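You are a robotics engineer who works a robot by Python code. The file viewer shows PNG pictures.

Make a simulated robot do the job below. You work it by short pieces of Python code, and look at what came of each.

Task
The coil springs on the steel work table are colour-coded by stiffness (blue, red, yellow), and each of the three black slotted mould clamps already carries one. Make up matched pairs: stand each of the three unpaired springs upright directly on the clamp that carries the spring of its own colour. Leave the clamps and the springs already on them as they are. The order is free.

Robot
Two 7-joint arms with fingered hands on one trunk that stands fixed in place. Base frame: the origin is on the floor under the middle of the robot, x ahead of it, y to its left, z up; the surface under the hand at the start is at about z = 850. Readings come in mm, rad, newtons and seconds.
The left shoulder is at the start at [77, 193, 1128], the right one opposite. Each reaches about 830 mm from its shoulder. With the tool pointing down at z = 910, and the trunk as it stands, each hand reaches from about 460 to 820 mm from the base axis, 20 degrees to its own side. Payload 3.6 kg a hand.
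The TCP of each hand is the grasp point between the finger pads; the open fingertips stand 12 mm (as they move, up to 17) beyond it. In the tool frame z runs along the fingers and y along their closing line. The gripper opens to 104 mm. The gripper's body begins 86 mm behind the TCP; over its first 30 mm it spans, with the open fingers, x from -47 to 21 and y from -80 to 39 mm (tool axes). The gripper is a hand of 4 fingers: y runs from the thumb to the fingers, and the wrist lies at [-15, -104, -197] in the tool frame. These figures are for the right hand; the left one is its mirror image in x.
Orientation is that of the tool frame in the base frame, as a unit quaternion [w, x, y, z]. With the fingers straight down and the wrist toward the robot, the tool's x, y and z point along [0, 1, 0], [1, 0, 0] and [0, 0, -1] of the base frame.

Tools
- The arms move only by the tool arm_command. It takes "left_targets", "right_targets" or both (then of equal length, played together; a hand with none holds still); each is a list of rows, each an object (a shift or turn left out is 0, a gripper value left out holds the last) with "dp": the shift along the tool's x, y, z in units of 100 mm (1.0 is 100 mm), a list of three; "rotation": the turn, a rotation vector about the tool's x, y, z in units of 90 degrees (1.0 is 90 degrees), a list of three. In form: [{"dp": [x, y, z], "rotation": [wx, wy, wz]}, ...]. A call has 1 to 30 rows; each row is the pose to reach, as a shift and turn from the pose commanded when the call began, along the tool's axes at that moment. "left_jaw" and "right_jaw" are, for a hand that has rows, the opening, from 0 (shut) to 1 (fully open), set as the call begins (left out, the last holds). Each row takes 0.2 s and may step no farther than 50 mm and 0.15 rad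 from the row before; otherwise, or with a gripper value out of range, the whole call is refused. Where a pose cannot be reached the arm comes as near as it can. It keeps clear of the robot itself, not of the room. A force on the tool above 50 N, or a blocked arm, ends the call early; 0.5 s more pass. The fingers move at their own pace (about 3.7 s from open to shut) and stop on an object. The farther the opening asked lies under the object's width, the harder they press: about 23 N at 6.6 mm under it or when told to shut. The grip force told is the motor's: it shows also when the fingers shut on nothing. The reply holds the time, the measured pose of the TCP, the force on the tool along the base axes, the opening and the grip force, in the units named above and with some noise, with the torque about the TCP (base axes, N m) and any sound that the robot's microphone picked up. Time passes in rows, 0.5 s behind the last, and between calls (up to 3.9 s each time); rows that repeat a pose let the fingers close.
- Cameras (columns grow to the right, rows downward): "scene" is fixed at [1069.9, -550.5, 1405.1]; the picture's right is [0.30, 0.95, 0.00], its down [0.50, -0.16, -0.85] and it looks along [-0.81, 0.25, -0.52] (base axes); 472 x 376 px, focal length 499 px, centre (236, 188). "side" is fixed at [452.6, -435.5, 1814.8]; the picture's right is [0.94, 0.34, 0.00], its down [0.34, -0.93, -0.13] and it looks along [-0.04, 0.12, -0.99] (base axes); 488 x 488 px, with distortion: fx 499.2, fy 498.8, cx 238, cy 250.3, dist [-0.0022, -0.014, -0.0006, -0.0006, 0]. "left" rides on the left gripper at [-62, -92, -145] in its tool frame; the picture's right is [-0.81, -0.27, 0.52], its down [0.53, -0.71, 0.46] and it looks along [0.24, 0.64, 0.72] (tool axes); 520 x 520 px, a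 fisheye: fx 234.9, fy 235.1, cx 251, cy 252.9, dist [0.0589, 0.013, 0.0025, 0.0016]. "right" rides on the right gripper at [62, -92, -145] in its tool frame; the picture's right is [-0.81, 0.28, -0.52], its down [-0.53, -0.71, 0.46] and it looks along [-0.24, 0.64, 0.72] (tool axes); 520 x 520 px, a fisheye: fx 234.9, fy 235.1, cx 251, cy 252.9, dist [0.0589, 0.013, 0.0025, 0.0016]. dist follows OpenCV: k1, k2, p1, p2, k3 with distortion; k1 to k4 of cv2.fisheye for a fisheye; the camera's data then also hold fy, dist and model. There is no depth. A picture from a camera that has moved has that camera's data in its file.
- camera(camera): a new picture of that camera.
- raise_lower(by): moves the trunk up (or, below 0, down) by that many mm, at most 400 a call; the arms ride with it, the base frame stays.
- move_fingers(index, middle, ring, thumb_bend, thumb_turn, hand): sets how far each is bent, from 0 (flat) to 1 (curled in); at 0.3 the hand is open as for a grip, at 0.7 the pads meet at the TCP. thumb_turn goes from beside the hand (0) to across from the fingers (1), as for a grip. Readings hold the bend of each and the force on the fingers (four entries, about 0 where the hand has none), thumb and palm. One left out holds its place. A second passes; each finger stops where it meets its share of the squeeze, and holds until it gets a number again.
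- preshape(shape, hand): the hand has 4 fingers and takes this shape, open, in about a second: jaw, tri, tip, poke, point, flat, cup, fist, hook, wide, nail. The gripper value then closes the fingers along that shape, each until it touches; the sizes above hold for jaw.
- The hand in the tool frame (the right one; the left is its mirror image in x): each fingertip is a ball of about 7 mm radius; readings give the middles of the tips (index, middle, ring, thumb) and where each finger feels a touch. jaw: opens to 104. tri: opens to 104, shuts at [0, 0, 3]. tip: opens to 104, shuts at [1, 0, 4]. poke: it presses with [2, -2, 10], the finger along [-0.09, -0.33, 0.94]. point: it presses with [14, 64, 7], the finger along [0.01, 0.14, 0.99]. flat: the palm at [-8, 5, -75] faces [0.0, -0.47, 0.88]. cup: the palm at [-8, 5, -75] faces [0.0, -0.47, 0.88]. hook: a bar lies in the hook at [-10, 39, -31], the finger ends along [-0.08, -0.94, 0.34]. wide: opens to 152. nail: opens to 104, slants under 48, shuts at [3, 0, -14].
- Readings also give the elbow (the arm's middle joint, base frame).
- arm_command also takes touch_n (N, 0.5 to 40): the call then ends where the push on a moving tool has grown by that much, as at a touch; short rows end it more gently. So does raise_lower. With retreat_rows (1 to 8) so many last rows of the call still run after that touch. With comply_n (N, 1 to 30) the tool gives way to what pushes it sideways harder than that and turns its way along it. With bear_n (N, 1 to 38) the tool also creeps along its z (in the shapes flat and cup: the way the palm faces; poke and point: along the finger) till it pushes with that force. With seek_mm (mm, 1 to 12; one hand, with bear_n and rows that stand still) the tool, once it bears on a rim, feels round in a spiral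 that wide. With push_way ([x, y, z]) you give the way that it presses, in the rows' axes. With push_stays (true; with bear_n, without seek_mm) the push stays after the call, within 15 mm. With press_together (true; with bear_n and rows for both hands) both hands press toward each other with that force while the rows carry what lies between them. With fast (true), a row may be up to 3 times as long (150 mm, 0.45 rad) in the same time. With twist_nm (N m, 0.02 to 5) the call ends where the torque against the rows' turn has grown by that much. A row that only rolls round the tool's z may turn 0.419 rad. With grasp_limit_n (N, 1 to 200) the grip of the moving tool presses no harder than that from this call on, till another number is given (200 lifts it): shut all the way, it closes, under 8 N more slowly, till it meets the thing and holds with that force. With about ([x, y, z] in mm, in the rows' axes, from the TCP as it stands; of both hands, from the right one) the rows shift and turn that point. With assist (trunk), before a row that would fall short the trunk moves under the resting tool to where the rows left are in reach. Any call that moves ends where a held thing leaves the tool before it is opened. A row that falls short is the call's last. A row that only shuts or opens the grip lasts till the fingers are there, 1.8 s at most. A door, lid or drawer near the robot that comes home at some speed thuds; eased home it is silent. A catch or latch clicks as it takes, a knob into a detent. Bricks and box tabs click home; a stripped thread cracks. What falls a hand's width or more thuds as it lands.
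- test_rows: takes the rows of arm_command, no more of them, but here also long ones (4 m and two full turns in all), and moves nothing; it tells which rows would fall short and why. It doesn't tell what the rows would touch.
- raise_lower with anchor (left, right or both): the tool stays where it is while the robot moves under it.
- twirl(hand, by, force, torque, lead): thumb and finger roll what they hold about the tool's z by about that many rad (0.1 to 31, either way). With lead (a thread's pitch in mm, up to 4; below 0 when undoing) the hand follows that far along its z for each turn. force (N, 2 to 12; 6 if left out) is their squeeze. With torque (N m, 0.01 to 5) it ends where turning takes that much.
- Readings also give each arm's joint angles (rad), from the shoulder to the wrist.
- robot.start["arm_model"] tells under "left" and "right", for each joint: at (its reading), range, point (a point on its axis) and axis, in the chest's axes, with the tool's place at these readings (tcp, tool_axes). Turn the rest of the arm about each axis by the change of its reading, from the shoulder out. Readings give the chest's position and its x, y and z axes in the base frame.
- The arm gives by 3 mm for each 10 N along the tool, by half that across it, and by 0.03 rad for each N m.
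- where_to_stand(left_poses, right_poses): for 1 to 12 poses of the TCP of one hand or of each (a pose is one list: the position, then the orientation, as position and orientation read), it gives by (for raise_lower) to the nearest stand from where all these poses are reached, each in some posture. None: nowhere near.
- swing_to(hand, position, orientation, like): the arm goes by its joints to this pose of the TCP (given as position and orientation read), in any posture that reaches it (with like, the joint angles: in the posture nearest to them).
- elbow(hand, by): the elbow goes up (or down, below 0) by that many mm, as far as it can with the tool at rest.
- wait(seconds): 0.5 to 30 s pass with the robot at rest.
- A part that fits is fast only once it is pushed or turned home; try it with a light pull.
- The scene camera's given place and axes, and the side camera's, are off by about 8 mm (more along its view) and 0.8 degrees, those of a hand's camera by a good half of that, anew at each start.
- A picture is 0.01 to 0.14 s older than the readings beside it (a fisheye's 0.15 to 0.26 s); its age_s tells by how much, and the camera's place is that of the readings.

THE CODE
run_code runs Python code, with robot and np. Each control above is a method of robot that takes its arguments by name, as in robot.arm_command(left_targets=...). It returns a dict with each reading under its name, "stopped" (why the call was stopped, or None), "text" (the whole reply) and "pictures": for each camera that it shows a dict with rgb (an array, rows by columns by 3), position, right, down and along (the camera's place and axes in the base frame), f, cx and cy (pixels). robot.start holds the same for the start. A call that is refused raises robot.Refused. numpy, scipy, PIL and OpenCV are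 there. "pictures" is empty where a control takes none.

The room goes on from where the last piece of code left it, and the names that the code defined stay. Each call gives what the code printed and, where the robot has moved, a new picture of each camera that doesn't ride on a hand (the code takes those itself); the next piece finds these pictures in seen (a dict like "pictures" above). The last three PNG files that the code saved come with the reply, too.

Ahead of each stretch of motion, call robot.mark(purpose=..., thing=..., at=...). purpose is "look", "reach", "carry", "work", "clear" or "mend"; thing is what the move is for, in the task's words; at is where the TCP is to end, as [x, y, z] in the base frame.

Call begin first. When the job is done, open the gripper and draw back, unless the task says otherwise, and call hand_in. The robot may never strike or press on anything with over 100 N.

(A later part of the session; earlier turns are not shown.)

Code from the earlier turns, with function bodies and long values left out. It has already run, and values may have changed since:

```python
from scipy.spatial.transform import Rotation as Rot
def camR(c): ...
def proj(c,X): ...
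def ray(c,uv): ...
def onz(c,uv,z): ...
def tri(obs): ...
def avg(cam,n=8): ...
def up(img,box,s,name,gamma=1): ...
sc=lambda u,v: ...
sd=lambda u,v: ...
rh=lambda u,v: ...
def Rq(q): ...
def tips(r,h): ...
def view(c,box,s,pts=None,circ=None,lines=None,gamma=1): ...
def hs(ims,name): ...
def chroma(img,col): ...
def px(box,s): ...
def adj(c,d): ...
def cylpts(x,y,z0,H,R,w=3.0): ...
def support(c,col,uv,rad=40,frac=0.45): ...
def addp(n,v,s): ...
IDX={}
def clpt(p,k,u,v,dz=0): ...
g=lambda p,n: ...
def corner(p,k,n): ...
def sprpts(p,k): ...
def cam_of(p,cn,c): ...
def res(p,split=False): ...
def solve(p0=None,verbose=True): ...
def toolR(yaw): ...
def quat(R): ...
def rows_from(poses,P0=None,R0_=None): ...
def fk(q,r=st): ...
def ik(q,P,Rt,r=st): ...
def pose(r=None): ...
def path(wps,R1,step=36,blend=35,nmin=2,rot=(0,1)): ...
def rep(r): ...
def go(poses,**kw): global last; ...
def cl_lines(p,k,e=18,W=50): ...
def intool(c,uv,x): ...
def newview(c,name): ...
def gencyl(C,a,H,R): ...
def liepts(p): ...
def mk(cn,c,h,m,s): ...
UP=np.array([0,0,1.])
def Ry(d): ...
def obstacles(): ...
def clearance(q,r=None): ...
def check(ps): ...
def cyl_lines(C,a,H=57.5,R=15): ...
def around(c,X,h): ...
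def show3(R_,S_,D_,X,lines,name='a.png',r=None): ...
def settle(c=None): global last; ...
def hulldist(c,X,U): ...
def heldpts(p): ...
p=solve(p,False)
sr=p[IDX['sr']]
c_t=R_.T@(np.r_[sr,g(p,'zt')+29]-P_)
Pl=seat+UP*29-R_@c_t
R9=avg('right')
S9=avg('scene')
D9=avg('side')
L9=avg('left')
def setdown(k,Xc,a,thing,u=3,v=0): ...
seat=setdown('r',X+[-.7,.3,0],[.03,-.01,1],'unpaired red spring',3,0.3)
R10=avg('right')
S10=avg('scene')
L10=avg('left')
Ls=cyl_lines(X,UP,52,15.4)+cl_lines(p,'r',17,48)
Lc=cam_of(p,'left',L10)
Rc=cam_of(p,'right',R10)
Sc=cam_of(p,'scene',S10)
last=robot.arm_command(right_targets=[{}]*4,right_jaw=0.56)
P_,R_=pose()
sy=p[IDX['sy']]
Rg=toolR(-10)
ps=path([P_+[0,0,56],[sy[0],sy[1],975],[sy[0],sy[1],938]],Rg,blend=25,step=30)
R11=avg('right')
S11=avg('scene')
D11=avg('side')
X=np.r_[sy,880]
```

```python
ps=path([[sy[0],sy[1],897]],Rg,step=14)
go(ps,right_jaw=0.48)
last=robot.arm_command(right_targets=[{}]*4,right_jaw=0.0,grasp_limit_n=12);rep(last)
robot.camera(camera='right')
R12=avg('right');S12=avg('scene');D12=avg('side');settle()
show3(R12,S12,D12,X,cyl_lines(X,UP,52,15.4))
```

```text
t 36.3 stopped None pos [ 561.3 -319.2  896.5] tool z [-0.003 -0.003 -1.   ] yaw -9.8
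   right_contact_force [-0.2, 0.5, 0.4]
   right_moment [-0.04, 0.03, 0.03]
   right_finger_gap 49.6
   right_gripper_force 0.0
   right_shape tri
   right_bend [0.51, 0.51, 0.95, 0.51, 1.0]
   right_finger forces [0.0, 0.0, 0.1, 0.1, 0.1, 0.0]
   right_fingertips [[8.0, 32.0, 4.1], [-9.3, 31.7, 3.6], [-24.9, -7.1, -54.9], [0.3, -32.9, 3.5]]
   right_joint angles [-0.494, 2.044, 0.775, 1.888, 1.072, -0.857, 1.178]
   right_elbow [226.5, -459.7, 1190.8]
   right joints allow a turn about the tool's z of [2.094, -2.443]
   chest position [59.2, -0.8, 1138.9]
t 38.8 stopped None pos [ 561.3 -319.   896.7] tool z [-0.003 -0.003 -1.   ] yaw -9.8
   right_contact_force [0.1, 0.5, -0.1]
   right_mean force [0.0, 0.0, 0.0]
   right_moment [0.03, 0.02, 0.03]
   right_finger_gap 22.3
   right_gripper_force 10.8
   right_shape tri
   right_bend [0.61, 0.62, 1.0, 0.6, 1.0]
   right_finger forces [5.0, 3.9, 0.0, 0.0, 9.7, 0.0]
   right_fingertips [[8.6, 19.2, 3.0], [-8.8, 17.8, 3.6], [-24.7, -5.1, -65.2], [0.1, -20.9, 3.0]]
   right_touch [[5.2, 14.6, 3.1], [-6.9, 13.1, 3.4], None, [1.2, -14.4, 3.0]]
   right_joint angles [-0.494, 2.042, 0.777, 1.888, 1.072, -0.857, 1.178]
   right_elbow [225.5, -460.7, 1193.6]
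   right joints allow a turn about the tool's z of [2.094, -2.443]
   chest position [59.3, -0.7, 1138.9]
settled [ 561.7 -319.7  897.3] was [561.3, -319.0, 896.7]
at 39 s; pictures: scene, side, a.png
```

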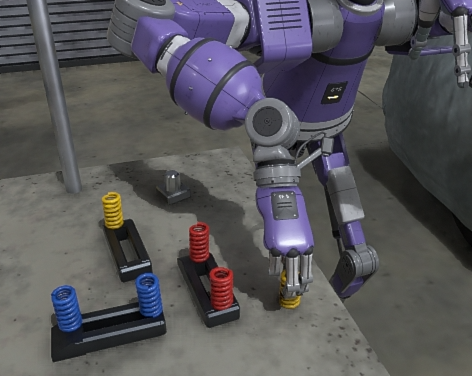

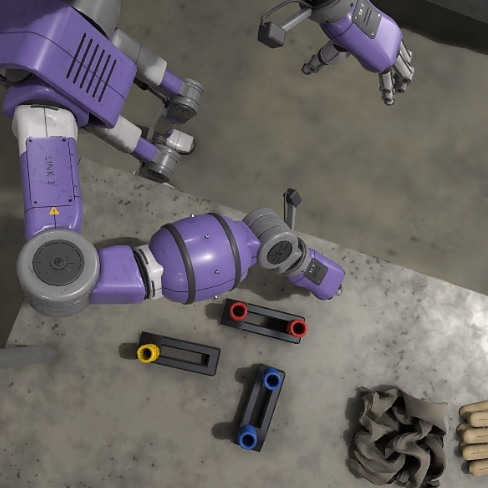

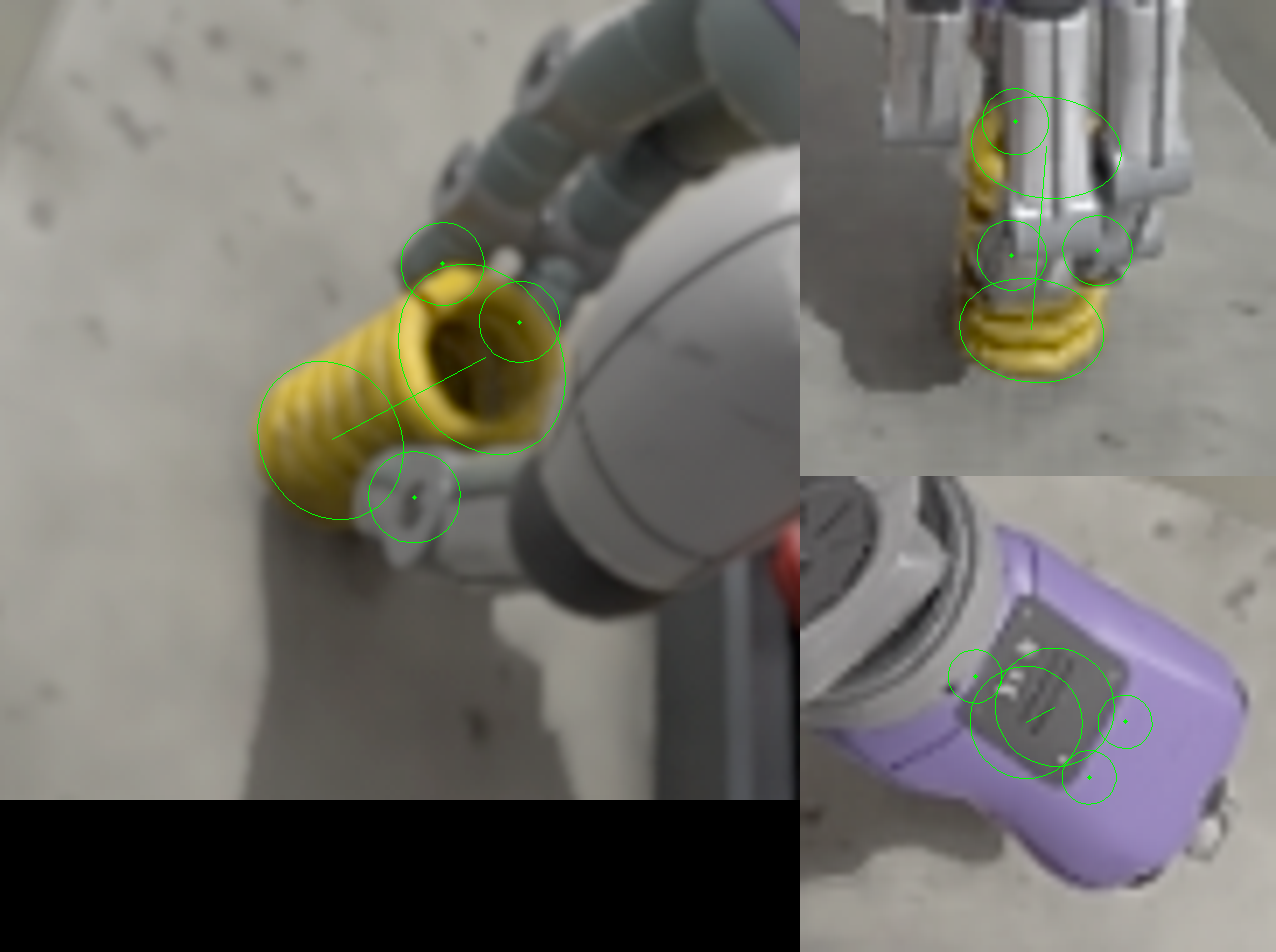

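```python
_ob=obstacles()
_ob.pop('y');_ob.pop('r');_ob['bP']=np.r_[clpt(p,'b',3,0)[:2],935];_ob['rP']=np.r_[clpt(p,'r',3,0)[:2],935]
obstacles=lambda:_ob
P_,R_=pose();c_t=R_.T@(np.r_[sy,g(p,'zt')+29]-P_);a_t=R_.T@UP
Rl=Rot.from_euler('z',-8,degrees=True).as_matrix()@Rot.from_euler('y',-1,degrees=True).as_matrix()@R_
seat=clpt(p,'y',3,0);Pl=seat+UP*29-Rl@c_t;print(Pl)
ps=path([np.r_[P_[:2],1012],np.r_[Pl[:2],1012],Pl+UP*10],Rl,step=34,blend=50)
assert check(ps)>25
gap=min(np.hypot(max(np.linalg.norm(Xp[:2]-o[:2])-16,0),max(Xp[2]-o[2],0)) for P,R in ps for Xp in gencyl(P+R@c_t,R@a_t,58,15.5)[::4] for o in _ob.values());print(gap);assert gap>20
robot.mark(purpose='carry',thing='unpaired yellow spring',at=Pl.tolist())
go(ps)
robot.camera(camera='right')
R13=avg('right');S13=avg('scene');D13=avg('side');settle()
P_,R_=pose();X=P_+R_@c_t
Ls=cyl_lines(X,UP,52,15.4)+cl_lines(p,'y',17,48)
Rc=cam_of(p,'right',R13);Sc=cam_of(p,'scene',S13)
hs([view(Rc,around(Rc,X-UP*15,62),7,lines=Ls,gamma=.6),view(Sc,around(Sc,X-UP*10,32),11,lines=Ls,gamma=.6)],'b.png')
```

```text
[ 428.73324668 -532.70519969  922.59369896]
17 [(60, 'palm', 'rP'), (68, 'palm', 'rP'), (82, 'palm', 'rP'), (98, 'elbow', 'pole'), (93, 'elbow', 'pole'), (76, 'elbow', 'pole'), (58, 'elbow', 'pole'), (47, 'elbow', 'pole'), (42, 'elbow', 'pole'), (43, 'elbow', 'pole'), (47, 'fore', 'pole'), (36, 'fore', 'pole'), (29, 'fore', 'pole'), (30, 'fore', 'pole'), (32, 'fore', 'pole'), (33, 'fore', 'pole'), (33, 'fore', 'pole')] [  44. -494. 1048.]
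every row is in reach
right fingertips at the last pose, as now bent (base frame): [[448.0, -530.0, 929.0], [443.0, -547.0, 929.0], [415.0, -555.0, 997.0], [408.0, -527.0, 929.0]]
32.27090936296336
t 42.7 stopped None pos [ 428.6 -534.4  933.4] tool z [ 0.014 -0.005 -1.   ] yaw -17.6
   right_contact_force [-0.2, 0.0, -0.7]
   right_moment [-0.01, 0.0, 0.0]
   right_finger_gap 22.3
   right_gripper_force 12.6
   right_shape tri
   right_bend [0.61, 0.62, 1.0, 0.6, 1.0]
   right_finger forces [6.3, 5.4, 0.1, 0.1, 11.3, 0.1]
   right_fingertips [[8.6, 19.2, 3.0], [-8.5, 16.2, 3.6], [-24.9, -4.9, -65.8], [0.1, -20.9, 3.0]]
   right_touch [[5.2, 14.0, 3.8], [-8.3, 12.5, 4.0], None, [0.9, -14.9, 2.5]]
   right_joint angles [-0.052, 1.22, 0.864, 1.866, 1.141, -1.253, 0.33]
   right_elbow [42.8, -494.2, 1047.6]
   right joints allow a turn about the tool's z of [3.316, -2.793]
   chest position [59.8, 0.1, 1138.9]
settled [ 427.5 -534.7  932.5] was [428.6, -534.4, 933.4]
at 43 s; pictures: scene, side, b.png
```

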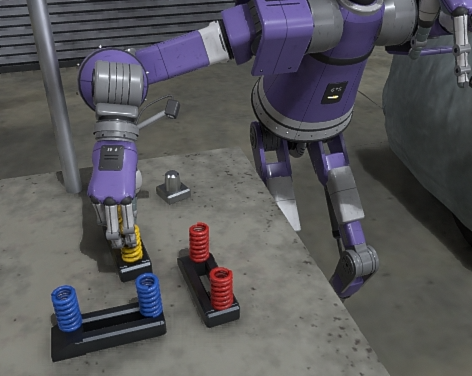

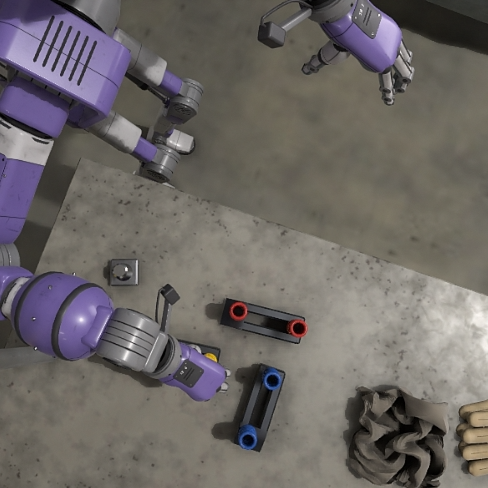

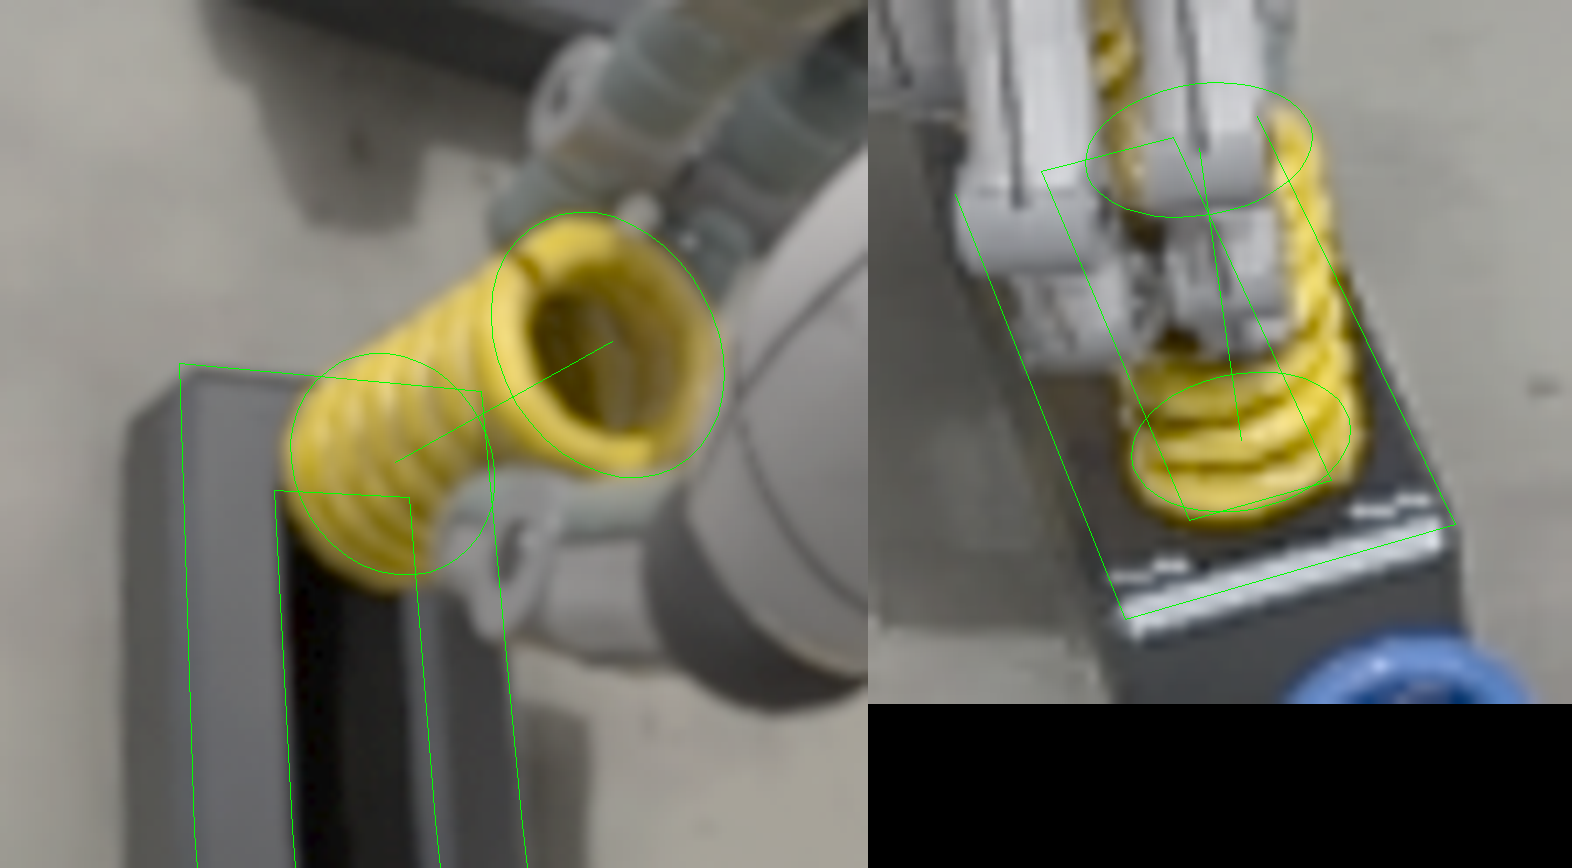

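```python
seat=setdown('y',X+[-.9,.7,0],[.01,0,1],'unpaired yellow spring',2.5,0)
robot.camera(camera='right')
R14=avg('right');S14=avg('scene');settle()
X=seat+UP*29;Ls=cyl_lines(X,UP,52,15.4)+cl_lines(p,'y',17,48)
Rc=cam_of(p,'right',R14);Sc=cam_of(p,'scene',S14)
hs([view(Rc,around(Rc,X-UP*15,62),7,lines=Ls,gamma=.6),view(Sc,around(Sc,X-UP*10,32),11,lines=Ls,gamma=.6)],'b.png')
```

```text
[ 429.0268807  -533.44504271  922.59915498]
t 44.4 stopped stopped in row 6 (right hand): the force on the tool changed by as much as was asked; the commanded pose now lies on the row's line, as far along as the tool got pos [ 429.3 -531.5  924.6] tool z [ 0.023 -0.001 -1.   ] yaw -18.0
   right_contact_force [0.1, -0.5, 0.5]
   right_moment [0.02, 0.0, 0.03]
   right_finger_gap 22.7
   right_gripper_force 11.6
   right_shape tri
   right_bend [0.61, 0.62, 1.0, 0.6, 1.0]
   right_finger forces [6.4, 5.9, 0.0, 0.0, 11.6, 0.0]
   right_fingertips [[8.6, 19.2, 3.0], [-8.5, 16.2, 3.6], [-24.9, -4.9, -65.8], [-0.6, -20.4, 2.6]]
   right_touch [[5.7, 13.4, 5.0], [-7.1, 12.6, 3.5], None, [1.5, -15.2, 3.2]]
   right_joint angles [-0.052, 1.21, 0.845, 1.869, 1.126, -1.229, 0.347]
   right_elbow [44.0, -491.6, 1043.6]
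   right joints allow a turn about the tool's z of [3.316, -2.793]
   chest position [59.7, 0.2, 1138.9]
settled [ 430.3 -533.   925.7] was [429.3, -531.5, 924.6]
at 44 s; pictures: scene, side, b.png
```

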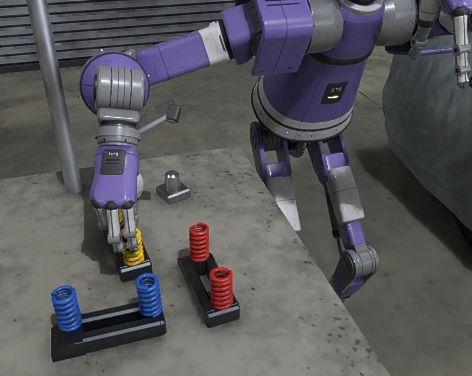

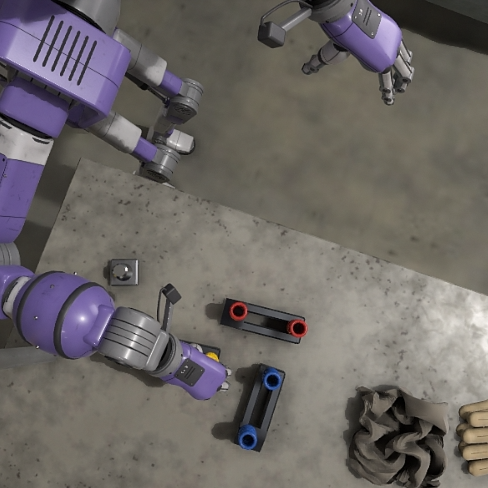

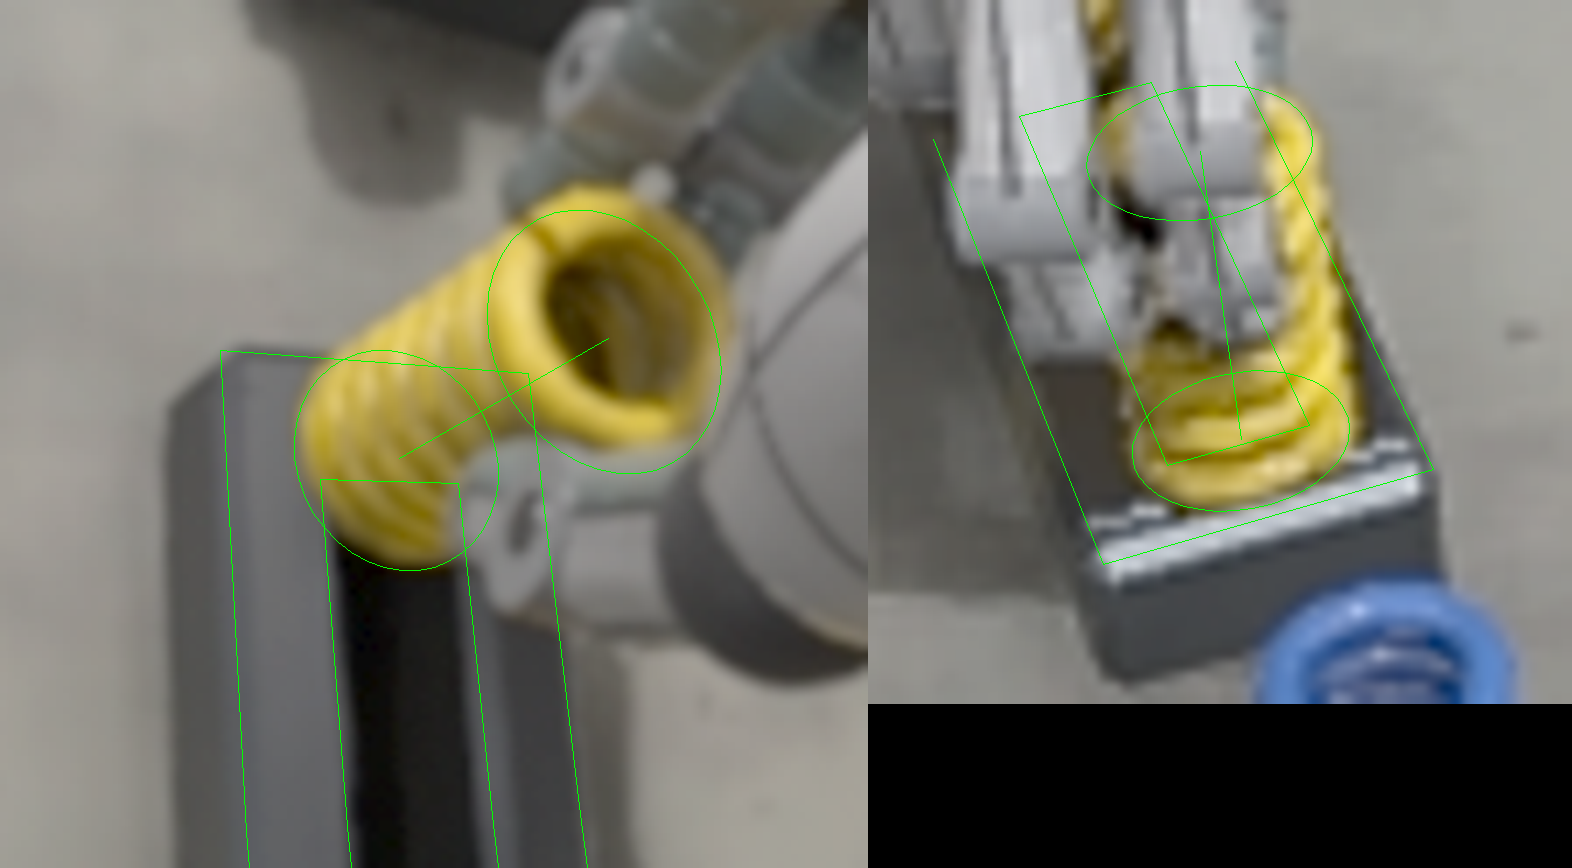

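```python
P_,R_=pose();end=[405,-480,1110]
robot.mark(purpose='clear',thing='yellow spring on its clamp',at=end)
last=robot.arm_command(right_targets=[{}]*4,right_jaw=0.56);print(last['right_finger_gap'],last['stopped']);settle()
assert last['right_finger_gap']>50
P_,R_=pose()
ps=path([P_+[0,0,75],end],R_,blend=35,step=34)
assert check(ps)>25
go(ps,right_jaw=0.9)
robot.camera(camera='right')
R15=avg('right');S15=avg('scene');D15=avg('side')
Sc=cam_of(p,'scene',S15);Rc=cam_of(p,'right',R15)
Ls=[]
for k in 'ryb':
    Ls+=cl_lines(p,k,17,48)+cyl_lines(clpt(p,k,3,0)+UP*30,UP,52,15.4)+cyl_lines(np.r_[p[IDX['s'+k+'C']],907],UP,52,15.4)
hs([view(Sc,(40,175,280,370),5,lines=Ls,gamma=.65)],'a.png')
up(R15['rgb'],(60,170,380,480),3,'b.png',.7)
```

```text
58.5 None
settled [ 429.8 -533.5  925.1] was [429.0, -533.4, 924.4]
8 [(34, 'fore', 'pole'), (32, 'fore', 'pole'), (30, 'fore', 'pole'), (32, 'fore', 'pole'), (36, 'fore', 'pole'), (39, 'fore', 'pole'), (43, 'fore', 'pole'), (44, 'fore', 'pole')] [  83. -505. 1113.]
every row is in reach
right fingertips at the last pose, as now bent (base frame): [[442.0, -481.0, 1106.0], [437.0, -497.0, 1106.0], [389.0, -500.0, 1164.0], [369.0, -467.0, 1105.0]]
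t 48.5 stopped None pos [ 403.5 -478.2 1110.6] tool z [ 0.024  0.    -1.   ] yaw -18.0
   right_contact_force [0.4, -0.1, 0.2]
   right_moment [-0.03, 0.01, 0.0]
   right_finger_gap 95.9
   right_gripper_force 0.1
   right_shape tri
   right_bend [0.33, 0.34, 0.95, 0.33, 0.98]
   right_finger forces [0.1, 0.0, 0.1, 0.0, 0.1, 0.0]
   right_fingertips [[8.9, 54.3, 3.8], [-7.6, 54.2, 4.0], [-24.6, -7.0, -55.1], [-0.3, -54.1, 2.8]]
   right_joint angles [0.145, 1.445, 1.124, 1.943, 1.356, -1.714, 0.49]
   right_elbow [85.3, -507.3, 1112.3]
   right joints allow a turn about the tool's z of [0.873, -2.269]
   chest position [59.8, 0.1, 1138.8]
at 49 s; pictures: scene, side, a.png, b.png
```

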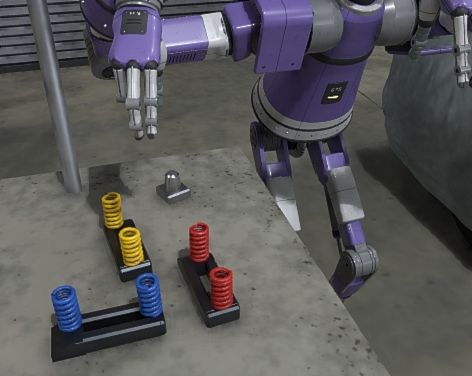

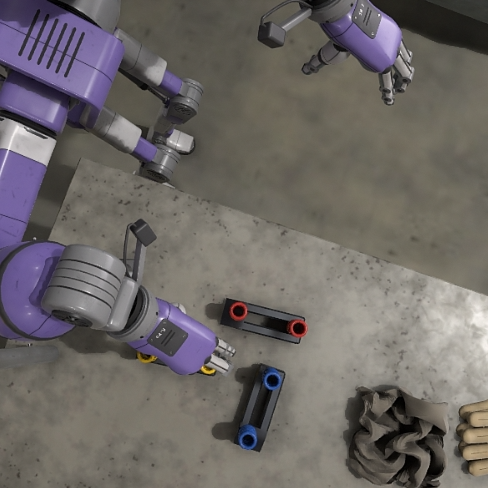

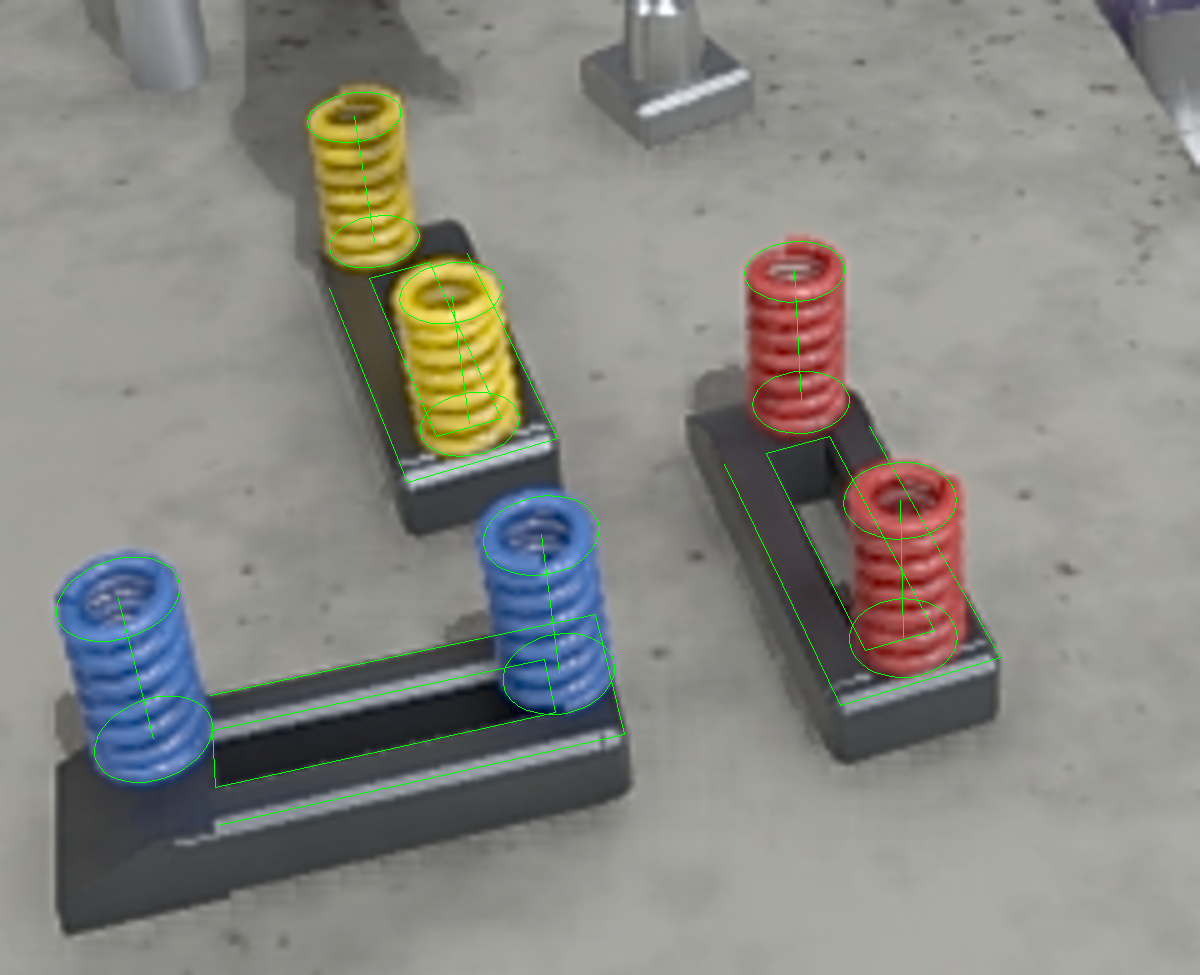

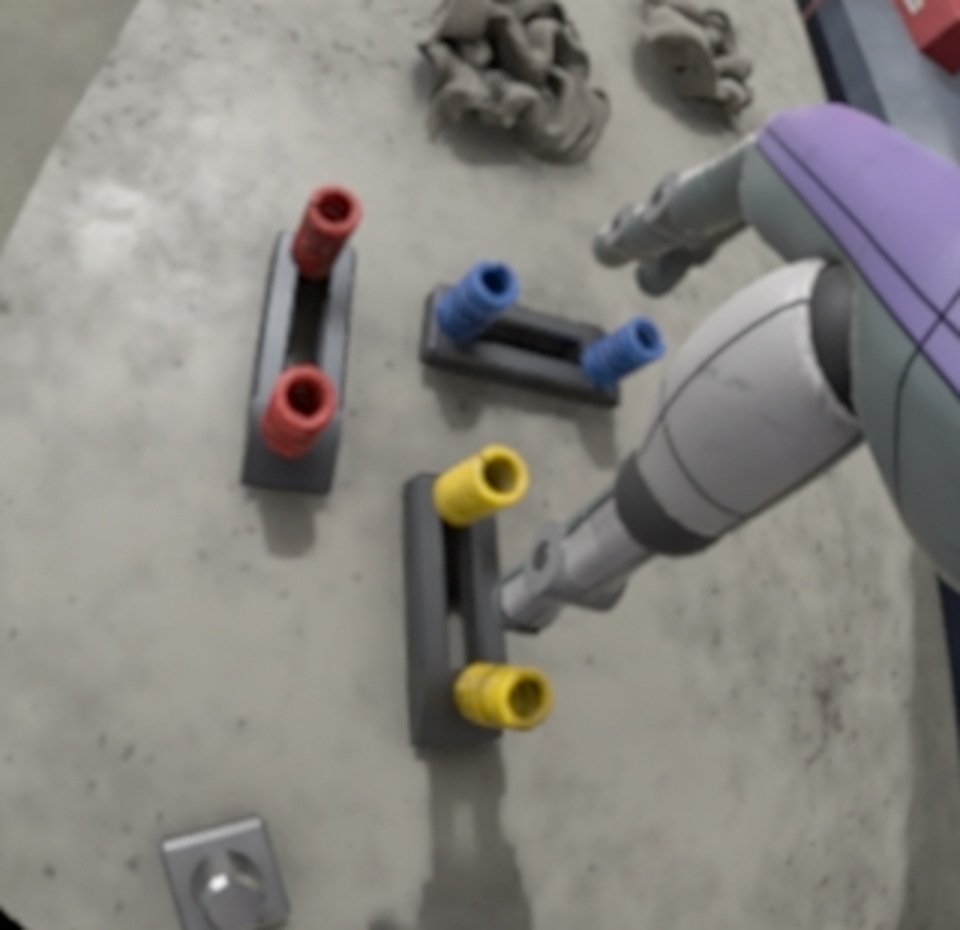

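Request:
hand_in()

```text
Handed in.
```

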